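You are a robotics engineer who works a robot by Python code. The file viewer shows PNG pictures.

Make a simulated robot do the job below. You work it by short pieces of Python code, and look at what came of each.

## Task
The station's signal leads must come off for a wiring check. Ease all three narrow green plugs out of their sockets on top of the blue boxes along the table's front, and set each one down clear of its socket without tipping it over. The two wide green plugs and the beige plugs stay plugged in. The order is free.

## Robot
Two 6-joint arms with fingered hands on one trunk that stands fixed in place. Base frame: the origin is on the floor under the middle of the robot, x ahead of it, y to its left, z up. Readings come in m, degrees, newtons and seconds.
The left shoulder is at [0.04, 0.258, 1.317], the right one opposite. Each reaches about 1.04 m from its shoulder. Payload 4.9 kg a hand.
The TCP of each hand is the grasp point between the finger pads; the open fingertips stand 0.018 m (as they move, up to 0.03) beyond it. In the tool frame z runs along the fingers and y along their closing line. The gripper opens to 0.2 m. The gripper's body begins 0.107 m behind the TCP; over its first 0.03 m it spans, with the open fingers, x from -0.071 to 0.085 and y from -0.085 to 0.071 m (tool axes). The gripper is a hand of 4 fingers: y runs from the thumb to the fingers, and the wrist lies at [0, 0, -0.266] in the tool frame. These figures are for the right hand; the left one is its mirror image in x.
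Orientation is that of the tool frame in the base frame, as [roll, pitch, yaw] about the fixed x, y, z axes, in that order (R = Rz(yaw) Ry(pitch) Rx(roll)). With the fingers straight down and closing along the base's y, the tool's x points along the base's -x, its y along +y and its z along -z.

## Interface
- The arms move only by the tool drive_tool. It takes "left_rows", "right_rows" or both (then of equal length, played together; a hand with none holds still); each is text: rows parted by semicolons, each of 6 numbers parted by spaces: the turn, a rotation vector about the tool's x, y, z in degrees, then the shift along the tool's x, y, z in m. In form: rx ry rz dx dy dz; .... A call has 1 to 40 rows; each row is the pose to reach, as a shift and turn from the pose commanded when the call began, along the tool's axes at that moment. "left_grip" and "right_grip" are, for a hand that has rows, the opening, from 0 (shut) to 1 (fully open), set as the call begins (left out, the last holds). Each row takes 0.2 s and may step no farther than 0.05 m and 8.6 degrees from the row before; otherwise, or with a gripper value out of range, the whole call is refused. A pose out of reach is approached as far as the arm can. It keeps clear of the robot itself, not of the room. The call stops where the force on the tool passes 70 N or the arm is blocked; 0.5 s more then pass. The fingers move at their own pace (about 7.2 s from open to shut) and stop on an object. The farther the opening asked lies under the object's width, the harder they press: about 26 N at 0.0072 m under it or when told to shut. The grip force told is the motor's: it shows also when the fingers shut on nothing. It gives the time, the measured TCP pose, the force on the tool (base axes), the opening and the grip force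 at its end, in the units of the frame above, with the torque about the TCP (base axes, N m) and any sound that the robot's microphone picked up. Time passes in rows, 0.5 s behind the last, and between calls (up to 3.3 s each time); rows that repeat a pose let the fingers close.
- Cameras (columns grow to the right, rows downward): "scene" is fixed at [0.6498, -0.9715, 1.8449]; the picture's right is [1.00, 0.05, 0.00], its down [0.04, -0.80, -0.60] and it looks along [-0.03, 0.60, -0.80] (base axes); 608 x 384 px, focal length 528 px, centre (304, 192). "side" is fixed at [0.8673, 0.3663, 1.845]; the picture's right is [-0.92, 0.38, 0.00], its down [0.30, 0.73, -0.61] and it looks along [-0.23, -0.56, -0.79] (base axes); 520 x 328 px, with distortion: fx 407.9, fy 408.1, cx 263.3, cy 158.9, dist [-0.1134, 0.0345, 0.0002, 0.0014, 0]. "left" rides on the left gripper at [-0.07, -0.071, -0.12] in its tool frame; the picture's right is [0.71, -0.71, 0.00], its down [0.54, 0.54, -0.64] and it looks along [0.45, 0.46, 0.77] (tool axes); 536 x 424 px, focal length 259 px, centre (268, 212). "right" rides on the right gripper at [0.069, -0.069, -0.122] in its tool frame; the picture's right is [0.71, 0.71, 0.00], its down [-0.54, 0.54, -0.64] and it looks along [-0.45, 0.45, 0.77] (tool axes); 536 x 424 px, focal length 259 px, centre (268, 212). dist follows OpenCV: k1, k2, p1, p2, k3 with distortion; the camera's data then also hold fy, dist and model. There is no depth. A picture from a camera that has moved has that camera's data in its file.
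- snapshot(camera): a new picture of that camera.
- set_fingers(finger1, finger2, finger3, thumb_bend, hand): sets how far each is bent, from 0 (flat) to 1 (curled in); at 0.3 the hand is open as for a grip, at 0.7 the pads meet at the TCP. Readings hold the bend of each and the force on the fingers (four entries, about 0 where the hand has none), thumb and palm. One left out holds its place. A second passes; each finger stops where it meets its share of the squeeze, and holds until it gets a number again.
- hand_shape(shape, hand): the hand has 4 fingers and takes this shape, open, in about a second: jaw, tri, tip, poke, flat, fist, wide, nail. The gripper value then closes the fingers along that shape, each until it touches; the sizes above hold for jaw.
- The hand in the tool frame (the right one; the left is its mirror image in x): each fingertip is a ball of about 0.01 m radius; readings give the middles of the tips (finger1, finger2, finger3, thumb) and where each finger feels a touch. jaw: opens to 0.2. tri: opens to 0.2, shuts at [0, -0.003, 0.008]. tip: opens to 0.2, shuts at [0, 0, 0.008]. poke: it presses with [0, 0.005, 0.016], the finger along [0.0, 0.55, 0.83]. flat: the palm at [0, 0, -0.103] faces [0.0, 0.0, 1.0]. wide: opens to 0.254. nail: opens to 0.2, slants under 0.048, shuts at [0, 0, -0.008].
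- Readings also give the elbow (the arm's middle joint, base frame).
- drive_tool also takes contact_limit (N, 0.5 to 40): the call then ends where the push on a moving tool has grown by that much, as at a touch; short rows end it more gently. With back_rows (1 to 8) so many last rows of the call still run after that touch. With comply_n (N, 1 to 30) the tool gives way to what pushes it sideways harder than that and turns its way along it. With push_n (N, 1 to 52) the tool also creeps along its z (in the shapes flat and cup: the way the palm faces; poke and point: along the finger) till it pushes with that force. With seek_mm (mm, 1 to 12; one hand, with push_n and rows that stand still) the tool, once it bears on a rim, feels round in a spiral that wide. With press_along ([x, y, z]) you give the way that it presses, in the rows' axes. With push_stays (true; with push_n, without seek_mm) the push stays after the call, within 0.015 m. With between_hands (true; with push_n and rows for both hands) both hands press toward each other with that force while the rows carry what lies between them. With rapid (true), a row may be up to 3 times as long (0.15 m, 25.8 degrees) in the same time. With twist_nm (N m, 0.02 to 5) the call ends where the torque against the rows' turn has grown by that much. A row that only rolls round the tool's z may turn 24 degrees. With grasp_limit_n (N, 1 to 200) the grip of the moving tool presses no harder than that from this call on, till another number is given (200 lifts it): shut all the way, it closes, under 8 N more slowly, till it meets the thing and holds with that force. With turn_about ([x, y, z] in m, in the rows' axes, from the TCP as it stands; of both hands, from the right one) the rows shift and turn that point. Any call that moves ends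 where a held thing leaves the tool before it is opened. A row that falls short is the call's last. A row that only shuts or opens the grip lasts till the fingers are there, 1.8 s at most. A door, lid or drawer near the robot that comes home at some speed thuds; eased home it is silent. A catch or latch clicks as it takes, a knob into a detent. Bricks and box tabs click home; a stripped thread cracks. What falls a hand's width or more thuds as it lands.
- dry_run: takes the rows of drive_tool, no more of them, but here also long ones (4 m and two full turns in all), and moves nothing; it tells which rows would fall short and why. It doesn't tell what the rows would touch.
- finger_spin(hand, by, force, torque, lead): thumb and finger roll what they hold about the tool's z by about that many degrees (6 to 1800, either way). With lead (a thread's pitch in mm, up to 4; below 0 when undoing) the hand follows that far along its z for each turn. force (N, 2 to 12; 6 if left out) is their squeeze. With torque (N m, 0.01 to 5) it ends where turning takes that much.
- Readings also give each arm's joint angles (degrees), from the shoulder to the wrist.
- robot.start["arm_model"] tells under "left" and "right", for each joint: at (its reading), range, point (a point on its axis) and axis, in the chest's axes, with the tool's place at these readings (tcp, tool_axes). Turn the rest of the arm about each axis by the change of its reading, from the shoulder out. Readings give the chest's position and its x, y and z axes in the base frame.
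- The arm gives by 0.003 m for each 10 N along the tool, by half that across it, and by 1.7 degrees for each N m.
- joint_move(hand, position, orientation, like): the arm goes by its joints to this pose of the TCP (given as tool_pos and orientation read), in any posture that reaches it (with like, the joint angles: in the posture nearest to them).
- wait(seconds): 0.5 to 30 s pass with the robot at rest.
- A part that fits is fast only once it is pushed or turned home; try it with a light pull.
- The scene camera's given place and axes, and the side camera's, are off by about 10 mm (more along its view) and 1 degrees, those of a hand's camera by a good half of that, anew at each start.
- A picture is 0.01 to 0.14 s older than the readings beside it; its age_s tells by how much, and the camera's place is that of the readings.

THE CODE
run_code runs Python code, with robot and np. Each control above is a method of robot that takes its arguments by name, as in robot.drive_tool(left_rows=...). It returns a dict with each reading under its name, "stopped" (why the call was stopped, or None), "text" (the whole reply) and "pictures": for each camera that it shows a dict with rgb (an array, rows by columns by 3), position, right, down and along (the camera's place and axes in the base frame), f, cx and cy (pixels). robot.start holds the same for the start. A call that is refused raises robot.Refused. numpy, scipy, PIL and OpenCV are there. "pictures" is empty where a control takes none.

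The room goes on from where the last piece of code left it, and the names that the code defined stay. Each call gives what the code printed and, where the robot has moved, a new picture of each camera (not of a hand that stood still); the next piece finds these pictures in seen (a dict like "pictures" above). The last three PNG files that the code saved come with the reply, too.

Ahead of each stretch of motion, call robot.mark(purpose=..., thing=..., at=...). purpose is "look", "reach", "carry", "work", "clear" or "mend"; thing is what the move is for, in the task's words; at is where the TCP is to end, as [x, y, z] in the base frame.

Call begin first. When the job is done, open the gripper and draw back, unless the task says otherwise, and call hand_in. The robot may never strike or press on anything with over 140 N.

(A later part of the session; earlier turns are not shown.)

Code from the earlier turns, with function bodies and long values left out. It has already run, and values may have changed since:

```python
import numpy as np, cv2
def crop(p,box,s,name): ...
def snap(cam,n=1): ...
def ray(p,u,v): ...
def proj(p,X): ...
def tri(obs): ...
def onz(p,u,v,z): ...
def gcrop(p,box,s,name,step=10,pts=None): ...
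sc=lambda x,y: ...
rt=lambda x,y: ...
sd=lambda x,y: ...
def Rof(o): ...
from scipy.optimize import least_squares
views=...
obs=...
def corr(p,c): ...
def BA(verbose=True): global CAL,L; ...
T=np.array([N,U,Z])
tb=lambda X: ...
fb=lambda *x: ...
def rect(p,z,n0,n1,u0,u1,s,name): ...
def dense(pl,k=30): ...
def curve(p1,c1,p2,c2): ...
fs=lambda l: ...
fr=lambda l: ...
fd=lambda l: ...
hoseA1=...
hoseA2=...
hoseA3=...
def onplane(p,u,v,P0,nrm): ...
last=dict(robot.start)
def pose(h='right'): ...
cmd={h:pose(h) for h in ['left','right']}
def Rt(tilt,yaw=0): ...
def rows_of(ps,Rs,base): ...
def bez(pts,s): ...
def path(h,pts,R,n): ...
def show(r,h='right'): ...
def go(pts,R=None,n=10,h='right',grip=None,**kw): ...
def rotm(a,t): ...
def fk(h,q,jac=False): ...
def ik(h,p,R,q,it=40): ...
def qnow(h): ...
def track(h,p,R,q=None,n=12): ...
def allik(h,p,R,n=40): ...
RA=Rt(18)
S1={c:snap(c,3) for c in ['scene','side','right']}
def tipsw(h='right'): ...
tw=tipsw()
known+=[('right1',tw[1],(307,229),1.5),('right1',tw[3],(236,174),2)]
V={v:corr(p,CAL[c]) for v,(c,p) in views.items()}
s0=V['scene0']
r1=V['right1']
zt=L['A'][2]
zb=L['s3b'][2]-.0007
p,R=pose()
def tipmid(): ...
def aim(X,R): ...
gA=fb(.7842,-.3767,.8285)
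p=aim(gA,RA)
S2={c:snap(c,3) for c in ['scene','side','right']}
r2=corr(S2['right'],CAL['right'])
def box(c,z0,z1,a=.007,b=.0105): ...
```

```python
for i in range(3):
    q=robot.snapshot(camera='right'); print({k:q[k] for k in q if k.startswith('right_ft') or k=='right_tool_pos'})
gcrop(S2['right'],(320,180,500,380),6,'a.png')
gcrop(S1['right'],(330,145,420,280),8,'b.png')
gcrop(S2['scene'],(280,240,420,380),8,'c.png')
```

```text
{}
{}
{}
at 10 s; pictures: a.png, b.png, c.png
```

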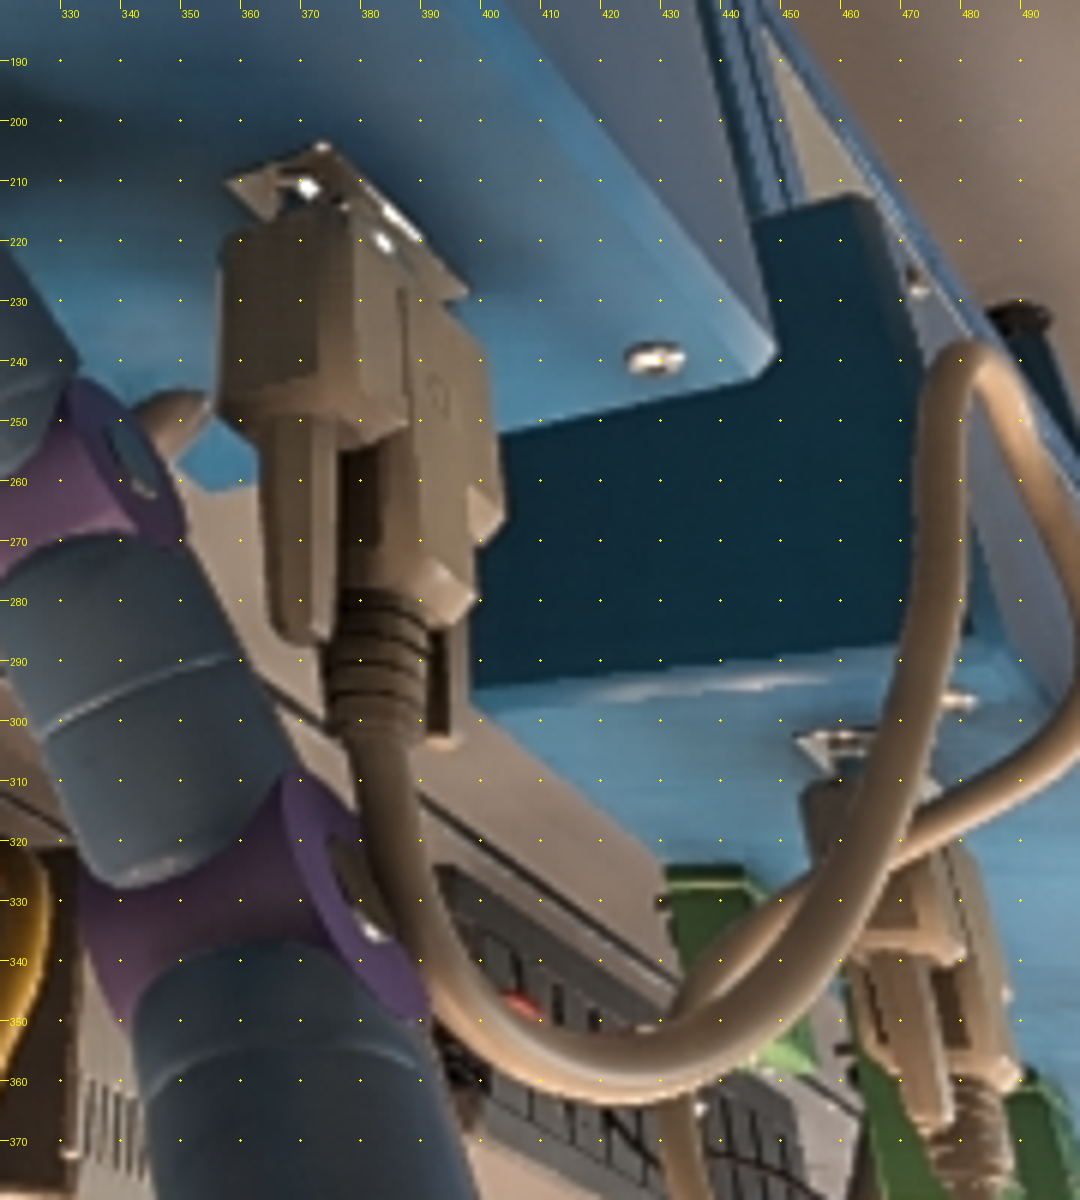

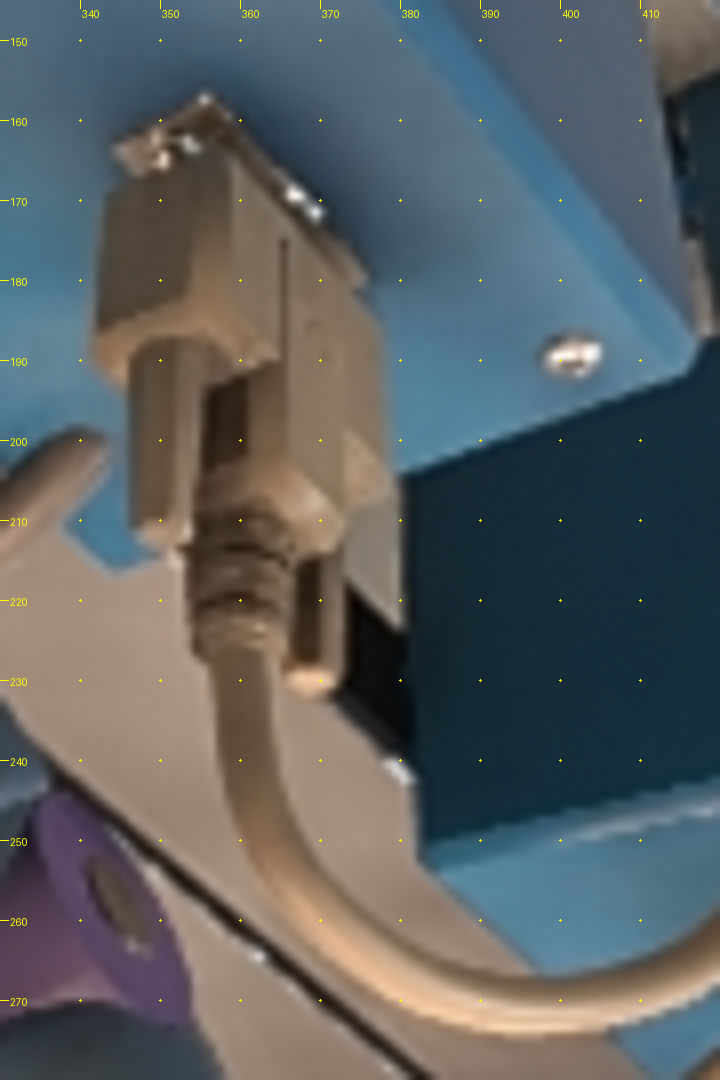

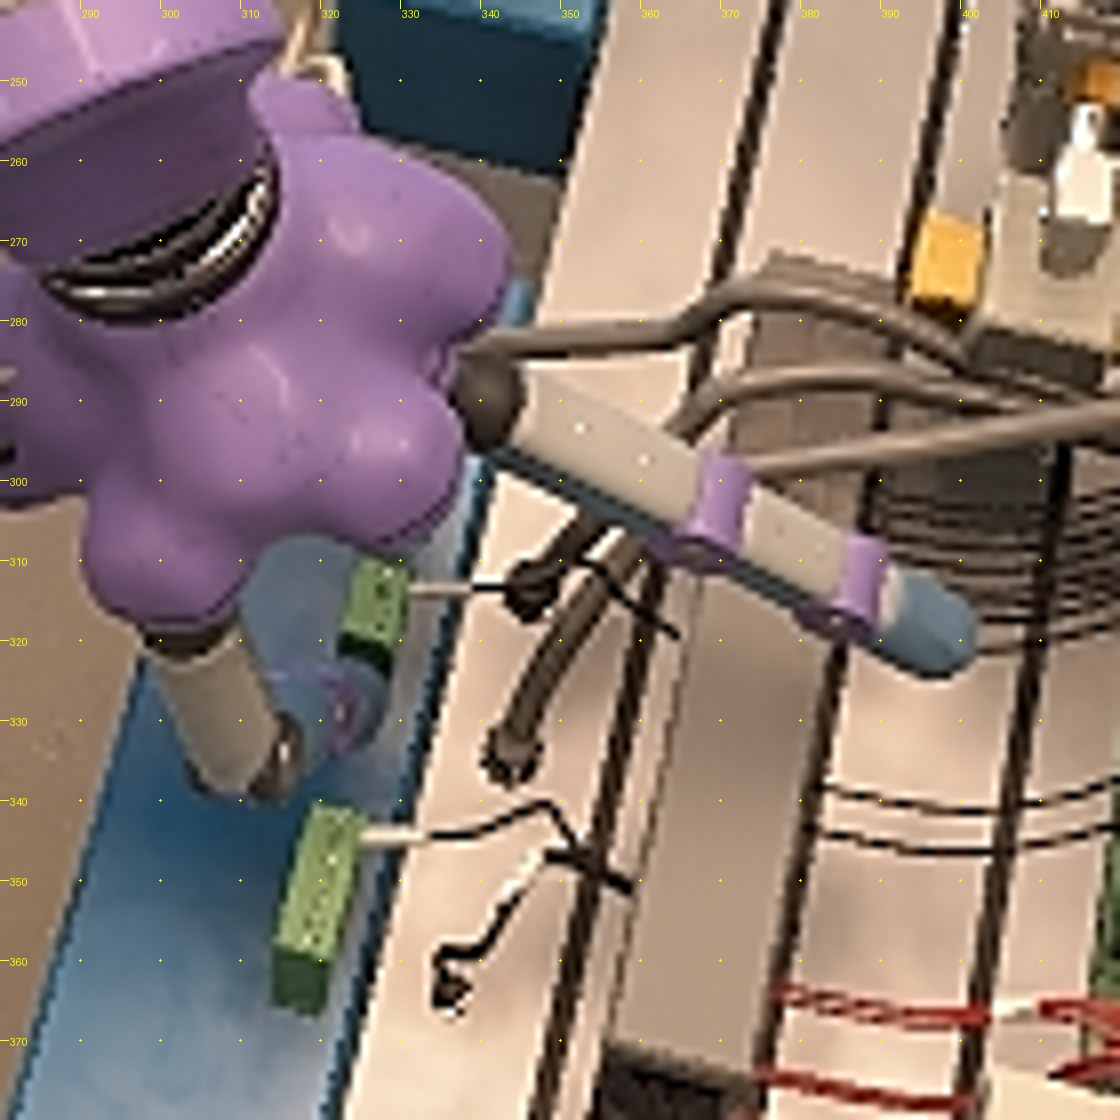

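```python
views['right2']=('right',S2['right'])
for k,uv in {'A':(269,215.1),'s3b':(429,239.5),'s2a':(479,296.3)}.items(): obs[k]['right2']=uv
tw=tipsw(); known+=[('right2',tw[1],(305,227.5),1.5),('right2',tw[3],(240.5,177.5),2)]
BA(False); print(np.degrees(CAL['right'][:3]),CAL['right'][3:])
V={v:corr(p,CAL[c]) for v,(c,p) in views.items()}; s0=V['scene0'];d0=V['side0'];r0=V['right0'];r1=V['right1'];r2=V['right2'];l0=V['left0']
for k in ['A','B','C','W1','s3b','s2a','seam']: print(k,tb(L[k]))
from scipy.spatial import cKDTree
def fitcurve(init,vs,w=.02):
    init=np.array(init,float); tr=[(p,cKDTree(dense(c,40))) for p,c in vs]
    def res(x):
        X=x.reshape(-1,3); return np.concatenate([t.query(proj(p,X@T))[0] for p,t in tr]+[(X-init).ravel()/w])
    s=least_squares(res,init.ravel(),x_scale=.01,diff_step=1e-4);print('rms',np.sqrt(np.mean(s.fun**2)));return s.x.reshape(-1,3)
c_s=fs([(338,440),(348,392),(372,420),(390,465),(380,490),(320,497),(265,497),(245,550),(225,610),(250,590),(265,660),(260,730)])
c_r0=fr([(980,590),(975,640),(940,655),(900,645),(880,615),(885,555),(920,490),(970,430),(950,355),(890,305),(865,370),(810,460),(720,480),(650,450),(632,400)])
c_r1=[(449,310),(451,328),(449,337),(443,340),(430,335),(415,321),(408.5,305),(411,289),(422,279),(445,262),(462,251),(467,237),(458,213),(449,197),(443,215),(433,250),(415,267),(395,271),(372,261),(361,245),(360,226)]
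cabB=fitcurve([[.753,-.146,.865],[.754,-.148,.88],[.757,-.155,.892],[.765,-.165,.892],[.774,-.172,.885],[.781,-.175,.872],[.777,-.175,.858],[.762,-.178,.85],[.745,-.18,.843],[.728,-.18,.832],[.72,-.19,.80],[.719,-.206,.775],[.728,-.225,.82],[.737,-.249,.865],[.746,-.275,.885],[.752,-.295,.886],[.754,-.306,.875],[.754,-.308,.862]],[(s0,c_s),(r0,c_r0),(r1,c_r1)])
print(cabB)
print('beige3 relief top',tb(tri([(r1,360,226),(r2,383,302)])[0]),'screw',tb(tri([(r1,350,212),(r2,370,285)])[0]),tb(tri([(r1,369,229.5),(r2,393,303)])[0]))
c2s=[(358.5,142),(361,130),(361.5,121),(358.5,116.8),(354.5,119.5),(352.3,126)];c2l=[(266,41),(263,52),(257,72),(256,88),(257.5,101)];c2d=[(240,260),(239.5,251),(243,258),(248,266)]
cabC=fitcurve([[.753,.10,.862],[.753,.102,.878],[.752,.115,.887],[.75,.135,.885],[.745,.155,.87],[.735,.17,.84]],[(s0,c2s),(l0,c2l),(d0,c2d)]);print(cabC)
hC1=fitcurve([[.822,.09,.79],[.828,.10,.815],[.84,.115,.84],[.86,.13,.855],[.9,.14,.855]],[(s0,fs([(568,150),(610,90),(670,38),(740,40),(800,48)])),(d0,fd([(275,990),(235,1005),(150,1015),(60,1035),(0,1045)]))]);print(hC1)
hC2=fitcurve([[.822,.08,.80],[.828,.085,.82],[.84,.09,.84],[.86,.1,.855],[.9,.12,.86]],[(s0,fs([(570,150),(610,110),(650,80),(730,65),(800,55)])),(d0,fd([(278,980),(240,952),(180,970),(90,1000),(0,1025)]))]);print(hC2)
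```

```text
[ 0.2427  0.2549 -0.0772] [-0.0053 -0.0029  0.0139]
A [ 0.7853 -0.3767  0.838 ]
B [ 0.7944 -0.0971  0.8377]
C [0.7844 0.0371 0.8389]
W1 [ 0.789  -0.4523  0.847 ]
s3b [ 0.739  -0.2727  0.8075]
s2a [ 0.7384 -0.1717  0.8076]
seam [0.8522 0.2397 0.7882]
rms 0.28542833250105387
[[ 0.7551 -0.1479  0.8694]
 [ 0.7549 -0.1482  0.8691]
 [ 0.7569 -0.1577  0.8933]
 [ 0.7652 -0.1625  0.8948]
 [ 0.7736 -0.169   0.8891]
 [ 0.7809 -0.175   0.8711]
 [ 0.7796 -0.1707  0.8515]
 [ 0.7645 -0.1715  0.8389]
 [ 0.7535 -0.1721  0.8324]
 [ 0.7267 -0.1671  0.8123]
 [ 0.7197 -0.1828  0.7816]
 [ 0.7195 -0.2049  0.7739]
 [ 0.7281 -0.2243  0.82  ]
 [ 0.737  -0.2439  0.8593]
 [ 0.747  -0.276   0.8852]
 [ 0.752  -0.2855  0.8848]
 [ 0.7565 -0.306   0.8749]
 [ 0.7562 -0.308   0.8648]]
beige3 relief top [ 0.7567 -0.3076  0.8633] screw [ 0.7573 -0.3199  0.8587] [ 0.7562 -0.2964  0.8596]
rms 0.5790807046550416
[[0.7529 0.1133 0.873 ]
 [0.7552 0.1076 0.8842]
 [0.752  0.1189 0.8855]
 [0.7439 0.1369 0.8813]
 [0.7411 0.1418 0.8791]
 [0.7408 0.1422 0.8784]]
rms 0.2093506130692011
[[0.8253 0.0952 0.7915]
 [0.8328 0.1046 0.8097]
 [0.8462 0.1175 0.8338]
 [0.8616 0.1257 0.855 ]
 [0.9012 0.1288 0.8621]]
rms 0.17188632951056
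[[0.8271 0.089  0.8009]
 [0.8337 0.0886 0.8178]
 [0.8432 0.0911 0.8371]
 [0.8595 0.1003 0.8522]
 [0.9016 0.113  0.8636]]
at 10 s; pictures: none, as the robot has not moved
```

```python
def poly(pl,r,step=.003):
    pl=np.array(pl,float);r=np.broadcast_to(r,len(pl));o=[]
    for i in range(len(pl)-1):
        k=max(2,int(np.linalg.norm(pl[i+1]-pl[i])/step)+1)
        for s in np.linspace(0,1,k): o.append(np.r_[pl[i]*(1-s)+pl[i+1]*s,r[i]*(1-s)+r[i+1]*s])
    return np.array(o)
def handpts(w):
    o={}
    for nm,s in (('f2',1),('th',-1)):
        o[nm]=poly([[0,s*(w/2+.01),.008],[0,s*(w/2+.0285),-.013],[0,s*(.066+(w-.036)*.27),-.047],[0,s*.058,-.112]],[.0105,.012,.013,.013],.004)
    for nm,s in (('f1',1),('f3',-1)): o[nm]=poly([[s*.058,0,-.112],[s*.1456,0,-.013]],[.013,.011],.005)
    o['cam']=np.array([[.069,-.069,-.122,.025],[0,0,-.14,.04]])
    return o
ZB=.807;ZT=.788
BOX={'box3':(.729,.801,-.615,-.264,.7,ZB),'box2':(.729,.801,-.183,.152,.7,ZB),'box1':(.729,.801,.212,.535,.7,ZB),'table':(.804,1.3,-1,1,.7,ZT),
'W1':(.781,.796,-.471,-.434,.8,.848),'W2':(.777,.792,-.049,-.012,.8,.848),
'A':(.778,.792,-.3872,-.3662,.8,.838),'B':(.7874,.8014,-.1076,-.0866,.8,.838),'C':(.7774,.7914,.0266,.0476,.8,.838),
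'duct3':(.86,.902,-.48,-.25,.7,.848),'duct2':(.86,.902,-.062,.16,.7,.848),
'relay':(.945,.99,-.086,-.046,.7,.876),'reg':(.908,.97,-.225,-.16,.7,.977),'valve':(.895,.96,-.285,-.225,.7,.90),'post':(.968,1.01,-.215,-.085,.7,.972),'yhose':(.92,.96,-.165,-.07,.7,.87),
'term2':(.962,1.02,-.046,.12,.7,.875),'term3':(.962,1.02,-.47,-.31,.7,.875),'reg2':(.895,.97,.15,.26,.7,.977),'door':(.995,1.05,-.47,.5,.94,1.6)}
for nm,uc in (('be3',-.308),('be2a',-.147),('be2b',.106)): BOX[nm]=(.748,.764,uc-.017,uc+.017,.8,.84); BOX[nm+'t']=(.751,.761,uc-.015,uc+.015,.8,.863)
CAP={'cabB':poly(cabB,.003),'cabC':poly(np.vstack([[.755,.106,.863],[.755,.107,.878],cabC[2:]]),.003),'hA1':poly(hoseA1[:,:3],.004),'hA2':poly(hoseA2[:10,:3],.004),'hA3':poly(hoseA3[:,:3],.004),'hC1':poly(np.vstack([hC1,[.96,.15,.86]]),.004),'hC2':poly(np.vstack([hC2,[.96,.145,.86]]),.004)}
def dist(H,skip=()):
    out={}
    for k,b in BOX.items():
        if k in skip: continue
        lo=np.array(b[::2]);hi=np.array(b[1::2]);e=np.maximum(lo-H[:,:3],H[:,:3]-hi)
        out[k]=(np.linalg.norm(np.maximum(e,0),axis=1)+np.minimum(e.max(1),0)-H[:,3]).min()
    for k,c in CAP.items():
        if k in skip: continue
        out[k]=(np.linalg.norm(H[:,None,:3]-c[None,:,:3],axis=2)-H[:,None,3]-c[None,:,3]).min()
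    return out
def clear(g,R,w,skip=(),top=3):
    p=np.array(g)-T@R@[0,0,.008];res=[]
    for nm,H in handpts(w).items():
        Hw=np.c_[H[:,:3]@(T@R).T+p,H[:,3]]
        res+=[(round(float(v)*1000,1),nm,k) for k,v in dist(Hw,skip).items()]
    return sorted(res)[:top]
for t in (18,10,6,3,0):
    print(t,'grasp',clear([.7853,-.3767,.829],Rt(t),.031,'A'))
    for g in ([.787,-.342,.829],[.79,-.338,.829],[.755,-.385,.829],[.76,-.40,.829],[.82,-.365,.81],[.82,-.42,.81],[.818,-.315,.81]):
        print('    ',g,clear(g,Rt(t),.031,'A'))
```

```text
18 grasp [(-1.2, 'f2', 'cabB'), (0.0, 'f2', 'be3t'), (0.3, 'th', 'W1')]
     [0.787, -0.342, 0.829] [(1.7, 'f2', 'cabB'), (3.0, 'f2', 'be3t'), (6.7, 'f2', 'be3')]
     [0.79, -0.338, 0.829] [(4.7, 'f2', 'hA3'), (5.9, 'f2', 'cabB'), (7.2, 'f2', 'be3t')]
     [0.755, -0.385, 0.829] [(-1.3, 'f2', 'be3t'), (6.3, 'f2', 'be3'), (8.3, 'f2', 'cabB')]
     [0.76, -0.4, 0.829] [(8.3, 'f2', 'be3t'), (11.5, 'f2', 'box3'), (11.5, 'th', 'box3')]
     [0.82, -0.365, 0.81] [(-8.7, 'f2', 'hA2'), (-1.0, 'f3', 'term3'), (1.0, 'th', 'hA1')]
     [0.82, -0.42, 0.81] [(-1.0, 'f3', 'term3'), (-0.1, 'th', 'W1'), (3.5, 'f2', 'hA1')]
     [0.818, -0.315, 0.81] [(-8.3, 'f2', 'hA3'), (-7.1, 'th', 'hA2'), (1.0, 'f3', 'term3')]
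10 grasp [(0.1, 'th', 'W1'), (5.6, 'f2', 'be3t'), (5.9, 'f2', 'cabB')]
     [0.787, -0.342, 0.829] [(7.8, 'f2', 'be3t'), (7.8, 'f2', 'hA3'), (9.2, 'f2', 'be3')]
     [0.79, -0.338, 0.829] [(4.9, 'f2', 'hA3'), (11.5, 'f2', 'box3'), (11.5, 'th', 'box3')]
     [0.755, -0.385, 0.829] [(-3.7, 'f2', 'be3t'), (3.9, 'f2', 'cabB'), (6.7, 'f2', 'be3')]
     [0.76, -0.4, 0.829] [(8.4, 'f2', 'be3t'), (11.3, 'th', 'W1'), (11.5, 'f2', 'box3')]
     [0.82, -0.365, 0.81] [(-8.7, 'f2', 'hA2'), (-8.7, 'f3', 'term3'), (1.0, 'th', 'hA1')]
     [0.82, -0.42, 0.81] [(-8.7, 'f3', 'term3'), (3.5, 'f2', 'hA1'), (5.1, 'th', 'W1')]
     [0.818, -0.315, 0.81] [(-8.5, 'f2', 'hA3'), (-7.1, 'th', 'hA2'), (-6.7, 'f3', 'term3')]
6 grasp [(0.3, 'th', 'W1'), (8.2, 'f2', 'be3t'), (9.5, 'f2', 'cabB')]
     [0.787, -0.342, 0.829] [(7.8, 'f2', 'hA3'), (10.2, 'f2', 'be3'), (10.3, 'f2', 'be3t')]
     [0.79, -0.338, 0.829] [(5.0, 'f2', 'hA3'), (11.5, 'f2', 'box3'), (11.5, 'th', 'box3')]
     [0.755, -0.385, 0.829] [(-3.9, 'f2', 'be3t'), (2.3, 'f2', 'cabB'), (6.1, 'f3', 'duct3')]
     [0.76, -0.4, 0.829] [(6.1, 'f3', 'duct3'), (8.7, 'f2', 'be3t'), (10.8, 'th', 'W1')]
     [0.82, -0.365, 0.81] [(-11.6, 'f3', 'term3'), (-8.7, 'f2', 'hA2'), (1.0, 'th', 'hA1')]
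     [0.82, -0.42, 0.81] [(-11.6, 'f3', 'term3'), (3.5, 'f2', 'hA1'), (7.8, 'th', 'W1')]
     [0.818, -0.315, 0.81] [(-9.6, 'f3', 'term3'), (-8.4, 'f2', 'hA3'), (-7.1, 'th', 'hA2')]
3 grasp [(0.3, 'th', 'W1'), (10.1, 'f2', 'be3t'), (11.5, 'f2', 'box3')]
     [0.787, -0.342, 0.829] [(7.8, 'f2', 'hA3'), (11.0, 'f2', 'be3'), (11.5, 'f2', 'box3')]
     [0.79, -0.338, 0.829] [(5.0, 'f2', 'hA3'), (11.5, 'f2', 'box3'), (11.5, 'th', 'box3')]
     [0.755, -0.385, 0.829] [(-3.8, 'f2', 'be3t'), (-1.4, 'f3', 'duct3'), (1.5, 'f2', 'cabB')]
     [0.76, -0.4, 0.829] [(-1.1, 'f3', 'duct3'), (8.8, 'f2', 'be3t'), (10.2, 'th', 'W1')]
     [0.82, -0.365, 0.81] [(-13.3, 'f3', 'term3'), (-8.7, 'f2', 'hA2'), (1.0, 'th', 'hA1')]
     [0.82, -0.42, 0.81] [(-13.3, 'f3', 'term3'), (3.5, 'f2', 'hA1'), (8.7, 'f2', 'box3')]
     [0.818, -0.315, 0.81] [(-11.3, 'f3', 'term3'), (-8.6, 'f2', 'hA3'), (-7.1, 'th', 'hA2')]
0 grasp [(0.3, 'th', 'W1'), (11.5, 'f2', 'box3'), (11.5, 'th', 'box3')]
     [0.787, -0.342, 0.829] [(7.8, 'f2', 'hA3'), (11.5, 'f2', 'box3'), (11.5, 'th', 'box3')]
     [0.79, -0.338, 0.829] [(5.1, 'f2', 'hA3'), (11.5, 'f2', 'box3'), (11.5, 'th', 'box3')]
     [0.755, -0.385, 0.829] [(-9.0, 'f3', 'duct3'), (-3.8, 'f2', 'be3t'), (1.1, 'f2', 'cabB')]
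     [0.76, -0.4, 0.829] [(-6.9, 'f3', 'duct3'), (8.8, 'f2', 'be3t'), (9.1, 'th', 'W1')]
     [0.82, -0.365, 0.81] [(-14.6, 'f3', 'term3'), (-8.7, 'f2', 'hA2'), (1.0, 'th', 'hA1')]
     [0.82, -0.42, 0.81] [(-14.6, 'f3', 'term3'), (3.5, 'f2', 'hA1'), (8.7, 'f2', 'box3')]
     [0.818, -0.315, 0.81] [(-12.6, 'f3', 'term3'), (-8.6, 'f2', 'hA3'), (-7.1, 'th', 'hA2')]
at 10 s; pictures: none, as the robot has not moved
```

```python
OFF=fb(.001,0,-.0012)
def aim(X,R): return fb(X)-R@np.array([0,0,.0082])-OFF
RA=Rt(9); p=aim([.7853,-.3766,.829],RA)
robot.mark(purpose='mend',thing='narrow green plug on the right blue box',at=[float(x) for x in p])
r=go([p],RA,6,grip=.135)
print(tb(tipsw()[1]),tb(tipsw()[3]),'off',tb(pose()[0]-cmd['right'][0]))
S3={c:snap(c,3) for c in ['right']}
r3=corr(S3['right'],CAL['right'])
gcrop(S3['right'],(190,120,350,280),7,'a.png',step=10,pts=proj(r3,np.vstack([tipsw(),box(tb(L['A']),ZB,.838)])))
```

```text
t 11.7 stopped None tb [ 0.7843 -0.3758  0.8372] ori [179.8, 9.0, 168.1] F(tb) [-2.2466  0.9554 -0.6   ] Tq [-0.03, 0.06, -0.02] w 0.0273 gf 5.1
  bend [0.23, 0.68, 0.22, 0.64] ff [0.1, 2.2, 0.6, 0.0, 1.5, 0.0] tips [[0.1204, 0.0002, 0.0057], [0.0008, 0.0176, 0.0049], [-0.121, 0.0001, 0.0039], [-0.0005, -0.0199, 0.006]]
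  extra {'right_touch': [None, [0.0007, 0.0099, 0.0055], [-0.1133, -0.0008, 0.0046], [-0.0003, -0.0117, 0.0058]], "right joints allow a turn about the tool's z of": [220.0, -110.0]}
[ 0.7843 -0.3582  0.8323] [ 0.7858 -0.3957  0.8313] off [ 0.0013  0.0008 -0.0011]
at 12 s; pictures: scene, right, side, a.png
```

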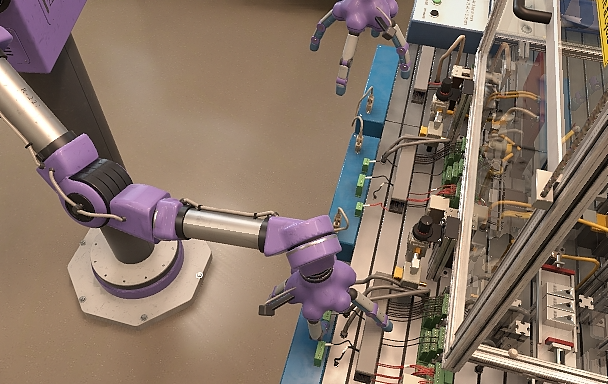

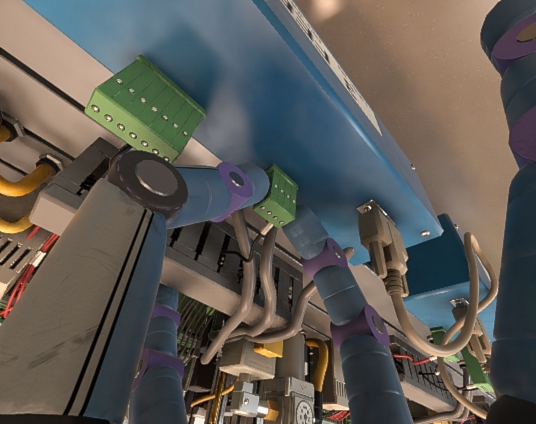

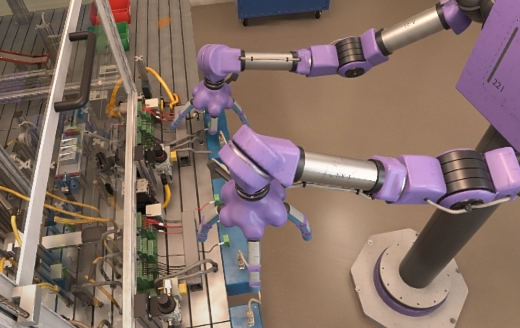

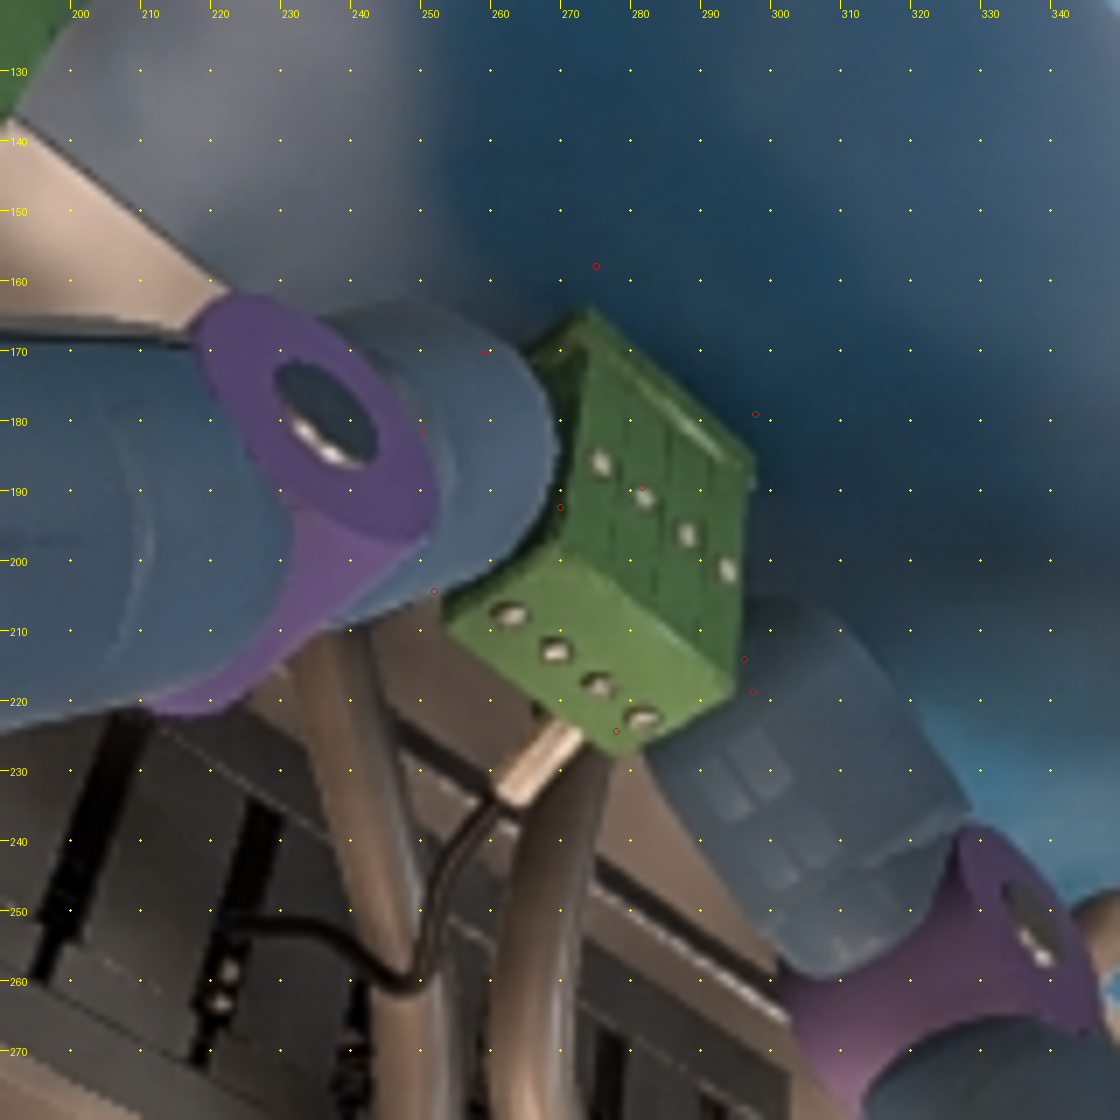

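```python
r=robot.wait(seconds=.5); last.update(r); show(r); print(r['text'])
print([tb(x) for x in tipsw()])
S3={c:snap(c,2) for c in ['right','scene','side']}
r3=corr(S3['right'],CAL['right'])
gcrop(S3['right'],(190,120,350,280),7,'a.png',step=10,pts=proj(r3,np.vstack([tipsw(),box(tb(L['A']),ZB,.838)])))
gcrop(S3['scene'],(280,240,420,380),8,'b.png')
gcrop(S3['side'],(155,70,265,160),10,'c.png')
```

```text
t 12.2 stopped None tb [ 0.7847 -0.376   0.8375] ori [179.8, 9.0, 168.1] F(tb) [-0.3107  1.4675  0.1   ] Tq [0.02, -0.05, 0.0] w 0.0265 gf 0.8
  bend [0.2, 0.67, 0.19, 0.64] ff [0.1, 0.6, 0.0, 0.0, 0.0, 0.0] tips [[0.1249, 0.0002, 0.0017], [0.0008, 0.0192, 0.0066], [-0.1249, 0.0006, 0.0016], [0.0001, -0.0209, 0.0065]]
  extra {'left_mean force': [0.22, -0.26, -0.14], 'right_mean force': [-1.35, 1.07, 0.12], 'right_touch': [None, [0.0002, 0.0093, 0.0066], None, None]}
clock: 12.2
left_tool_pos: [0.7372, -0.0038, 1.0567]
left_orientation: [-179.9, 0.1, 158.5]
left_ft_force: [0.8, 0.4, 0.4]
left_mean force: [0.22, -0.26, -0.14]
left_ft_torque: [0.03, 0.03, 0.0]
left_grip_width: 0.1996
left_gripper_force: 0.0
left_shape: jaw
left_bend: [0.3, 0.3, 0.3, 0.3]
left_finger forces: [0.0, 0.0, 0.0, 0.0, 0.0, 0.0]
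left_fingertips: [[-0.1097, 0.0001, 0.0079], [-0.0006, 0.1102, 0.008], [0.11, 0.0001, 0.0083], [0.0003, -0.1099, 0.0078]]
left_joint angles: [67.6, -22.1, 0.0, 41.4, 47.1, -142.6, 141.9]
left_elbow: [0.3719, 0.1173, 1.2154]
right_tool_pos: [0.6898, -0.5304, 0.8375]
right_orientation: [179.8, 9.0, 168.1]
right_ft_force: [0.0, 1.5, 0.1]
right_mean force: [-1.35, 1.07, 0.12]
right_ft_torque: [0.02, -0.05, 0.0]
right_grip_width: 0.0265
right_gripper_force: 0.8
right_shape: tip
right_bend: [0.2, 0.67, 0.19, 0.64]
right_finger forces: [0.1, 0.6, 0.0, 0.0, 0.0, 0.0]
right_fingertips: [[0.1249, 0.0002, 0.0017], [0.0008, 0.0192, 0.0066], [-0.1249, 0.0006, 0.0016], [0.0001, -0.0209, 0.0065]]
right_touch: [-, [0.0002, 0.0093, 0.0066], -, -]
right_joint angles: [36.1, 26.4, 0.0, 60.9, 57.0, -109.9, -55.3]
right_elbow: [0.2612, -0.4229, 1.0675]
chest position: [0.0001, -0.0002, 1.3167]
chest axes: [[1.0, 0.0, 0.0], [0.0, 1.0, 0.0], [0.0, 0.0, 1.0]]
[array([ 0.6616, -0.3759,  0.8163]), array([ 0.7849, -0.3568,  0.8309]), array([ 0.9083, -0.3753,  0.8555]), array([ 0.7856, -0.3969,  0.831 ])]
at 12 s; pictures: scene, side, a.png, b.png, c.png
```

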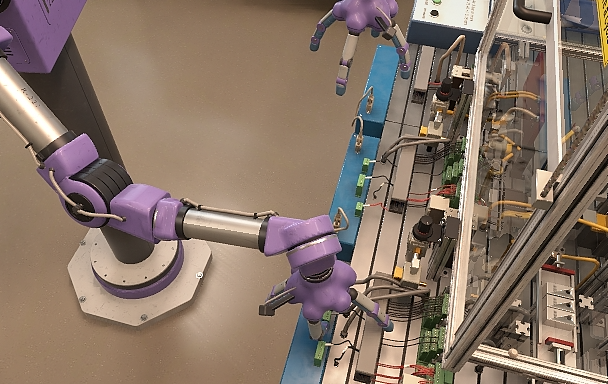

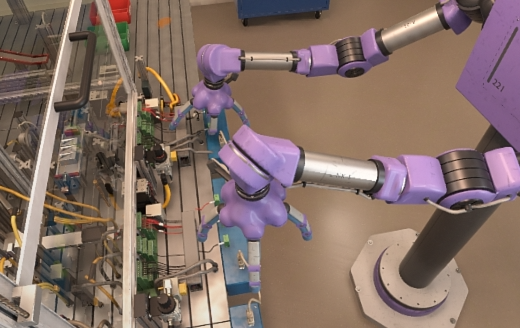

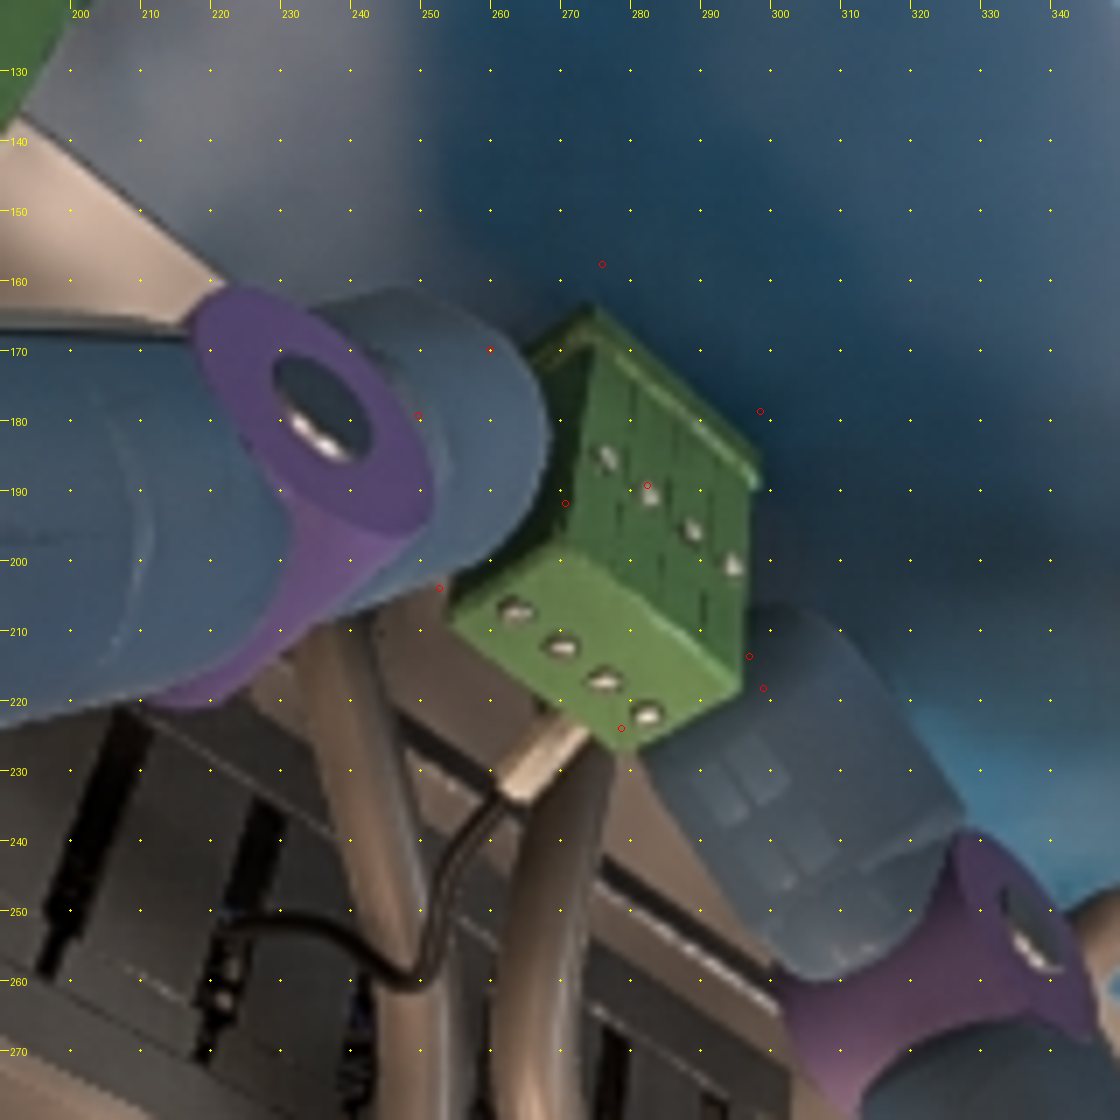

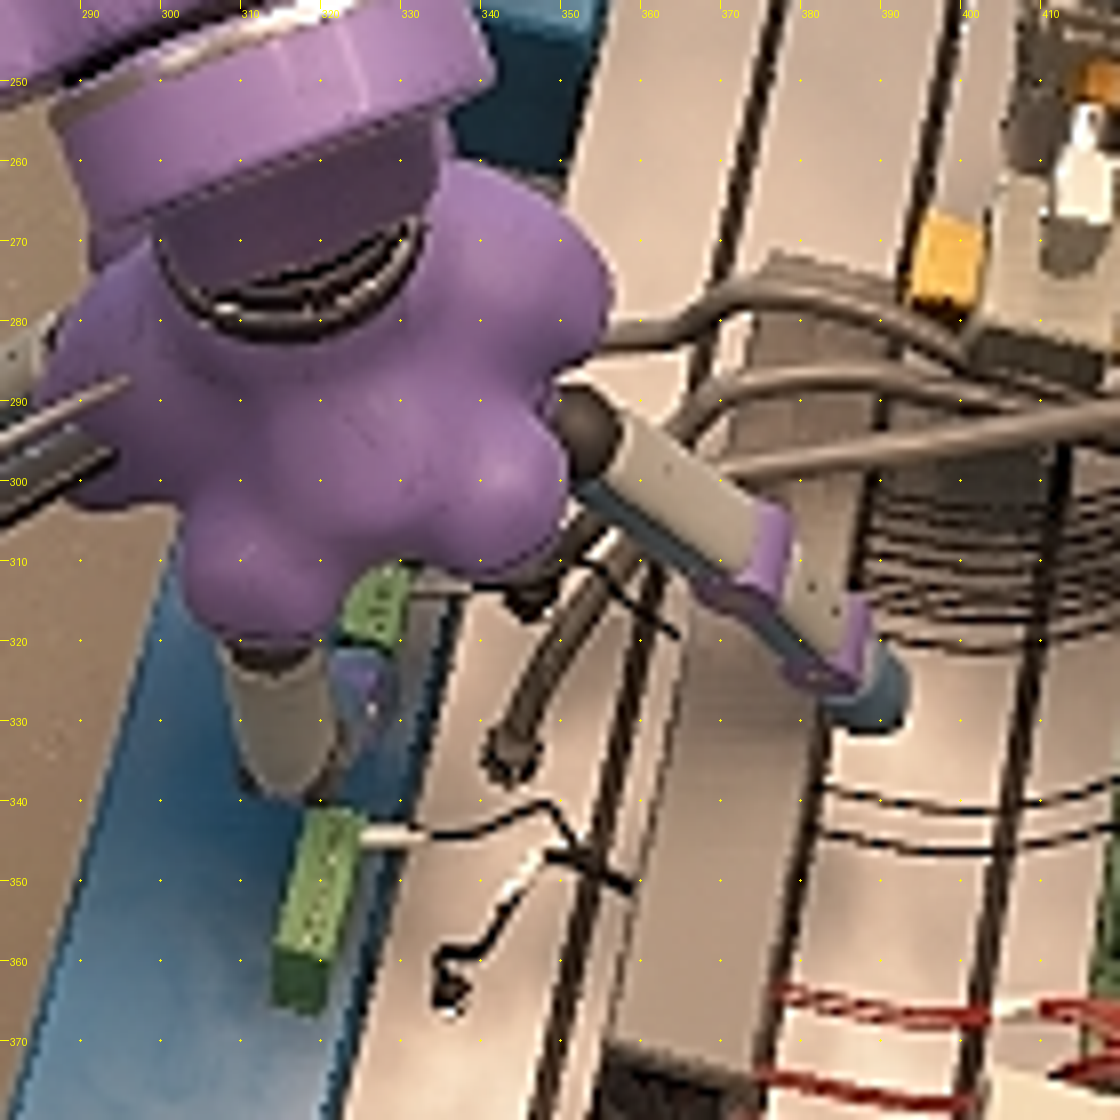

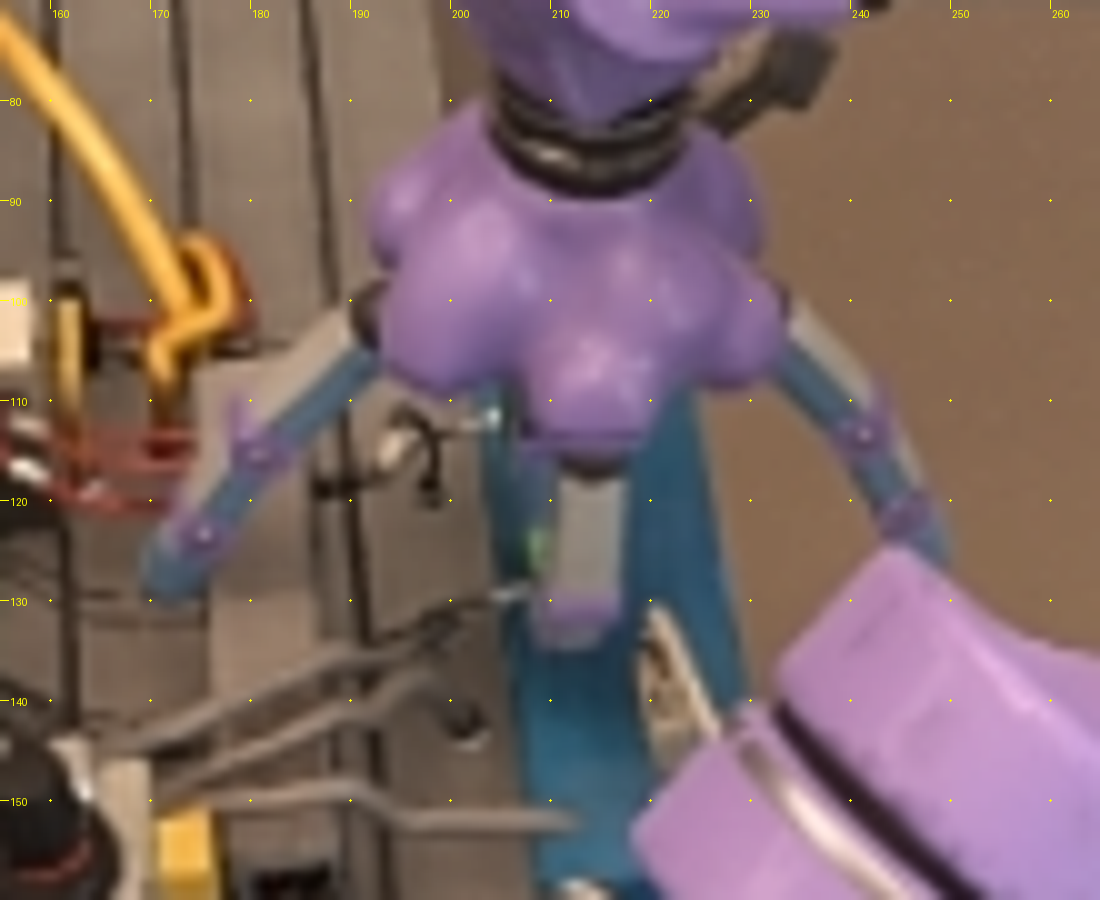

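```python
p,R=pose()
def plug_from(cam,uv,axis,val):
    p,R=pose(); X=onplane(cam,*uv,p+R[:,axis]*val,R[:,axis]); return tb(X),R.T@(X-p)
print(plug_from(r3,(274.7,212.9),1,-.001))
print([plug_from(r3,uv,1,y)[0] for uv,y in [((270.5,197),-.0113),((296,218),.0093),((279,228),.0093),((253.3,208),-.0113),((274.8,163),-.0123),((299,186),.0103)]])
print('f2 ball',plug_from(r3,(299,221),1,.0192),'thumb ball',plug_from(r3,(247.5,182),1,-.0209))
```

```text
(array([ 0.7848, -0.377 ,  0.8416]), array([-0.0007, -0.001 , -0.0041]))
[array([ 0.7777, -0.3874,  0.8424]), array([ 0.7784, -0.3668,  0.8415]), array([ 0.7912, -0.3667,  0.842 ]), array([ 0.7908, -0.3873,  0.8421]), array([ 0.7773, -0.3883,  0.8145]), array([ 0.7781, -0.3657,  0.8138])]
f2 ball (array([ 0.7849, -0.3568,  0.833 ]), array([0.0005, 0.0192, 0.0045])) thumb ball (array([ 0.7873, -0.3969,  0.832 ]), array([-0.0017, -0.0209,  0.0058]))
at 12 s; pictures: none, as the robot has not moved
```

```python
robot.mark(purpose='reach',thing='narrow green plug on the right blue box',at=[float(x) for x in cmd['right'][0]])
r=robot.set_fingers(finger1=0,finger2=.85,finger3=0,thumb_bend=.85,hand='right'); last.update(r); show(r)
def look(n=2,b=(190,120,350,280),s=7,name='a.png',pts=None):
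    global SS,rc
    SS={c:snap(c,n) for c in ['right','scene','side']}; rc=corr(SS['right'],CAL['right'])
    gcrop(SS['right'],b,s,name,pts=proj(rc,tipsw() if pts is None else np.vstack([tipsw(),pts])))
look()
```

```text
t 13.2 stopped None tb [ 0.7842 -0.3793  0.8373] ori [179.9, 9.1, 168.0] F(tb) [ 2.3902 -5.0137 -0.1   ] Tq [0.02, -0.07, 0.03] w 0.1271 gf 14.7
  bend [0.0, 0.66, 0.08, 0.67] ff [0.1, 12.1, 0.0, 0.1, 17.0, 0.1] tips [[0.1398, -0.0007, -0.0096], [0.0005, 0.0196, 0.008], [-0.1388, 0.0011, -0.0098], [0.0, -0.015, 0.0075]]
  extra {'left_mean force': [-0.03, -0.23, -0.02], 'right_mean force': [0.43, -2.8, -0.23], 'right_touch': [None, [0.0006, 0.0126, 0.0085], None, [0.0001, -0.009, 0.0065]]}
at 13 s; pictures: scene, right, side, a.png
```

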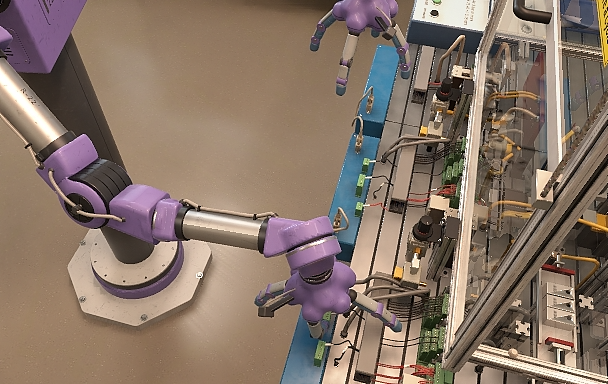

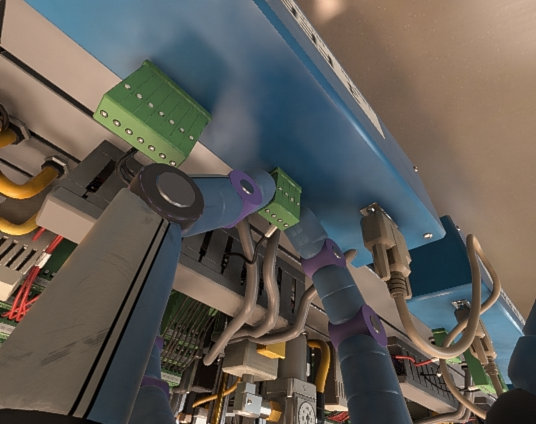

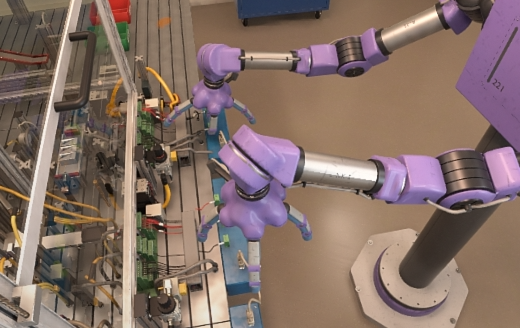

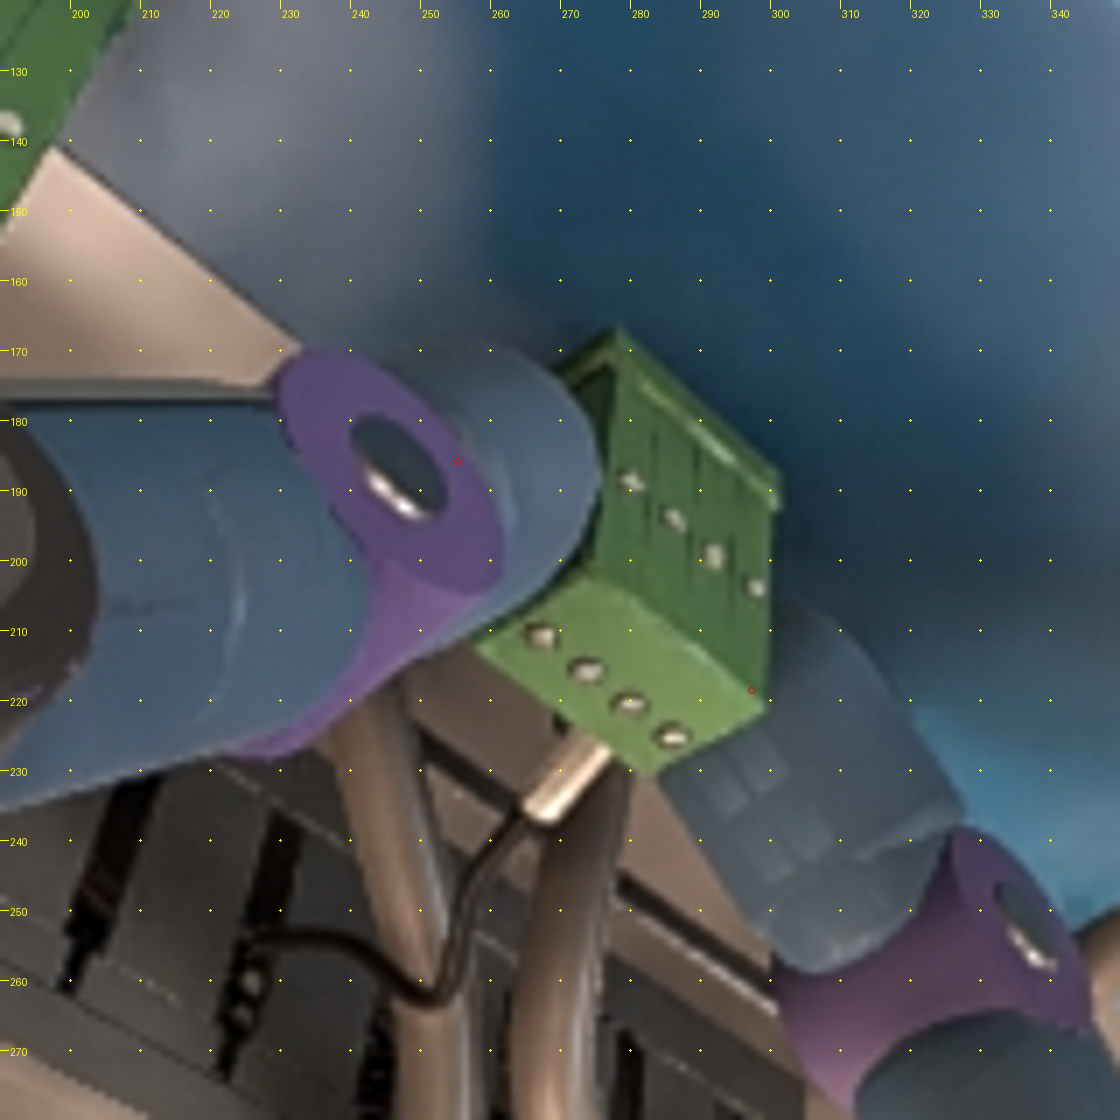

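```python
p0=cmd['right'][0].copy(); pgA=p0+fb(0,-.003,0); p=pgA+[0,0,.02]
robot.mark(purpose='work',thing='narrow green plug on the right blue box',at=[float(x) for x in p])
r=go([pgA,pgA+[0,0,.008],p],None,12,contact_limit=24)
look()
gcrop(SS['scene'],(290,270,390,360),10,'b.png')
```

```text
t 15.9 stopped None tb [ 0.7835 -0.3791  0.8571] ori [179.9, 9.0, 168.0] F(tb) [-0.16    0.2728 -0.4   ] Tq [0.02, 0.02, 0.02] w 0.1268 gf 14.1
  bend [0.0, 0.63, 0.08, 0.67] ff [0.0, 14.0, 0.0, 0.1, 13.8, 0.0] tips [[0.1398, -0.0007, -0.0096], [-0.0001, 0.0247, 0.0106], [-0.1388, 0.0011, -0.0098], [0.0, -0.0102, 0.0045]]
  extra {'right_touch': [None, [-0.0005, 0.0178, 0.0078], None, [0.0002, -0.0044, 0.0067]], "right joints allow a turn about the tool's z of": [220.0, -110.0], 'heard': 'pop'}
at 16 s; pictures: scene, right, side, a.png, b.png
```

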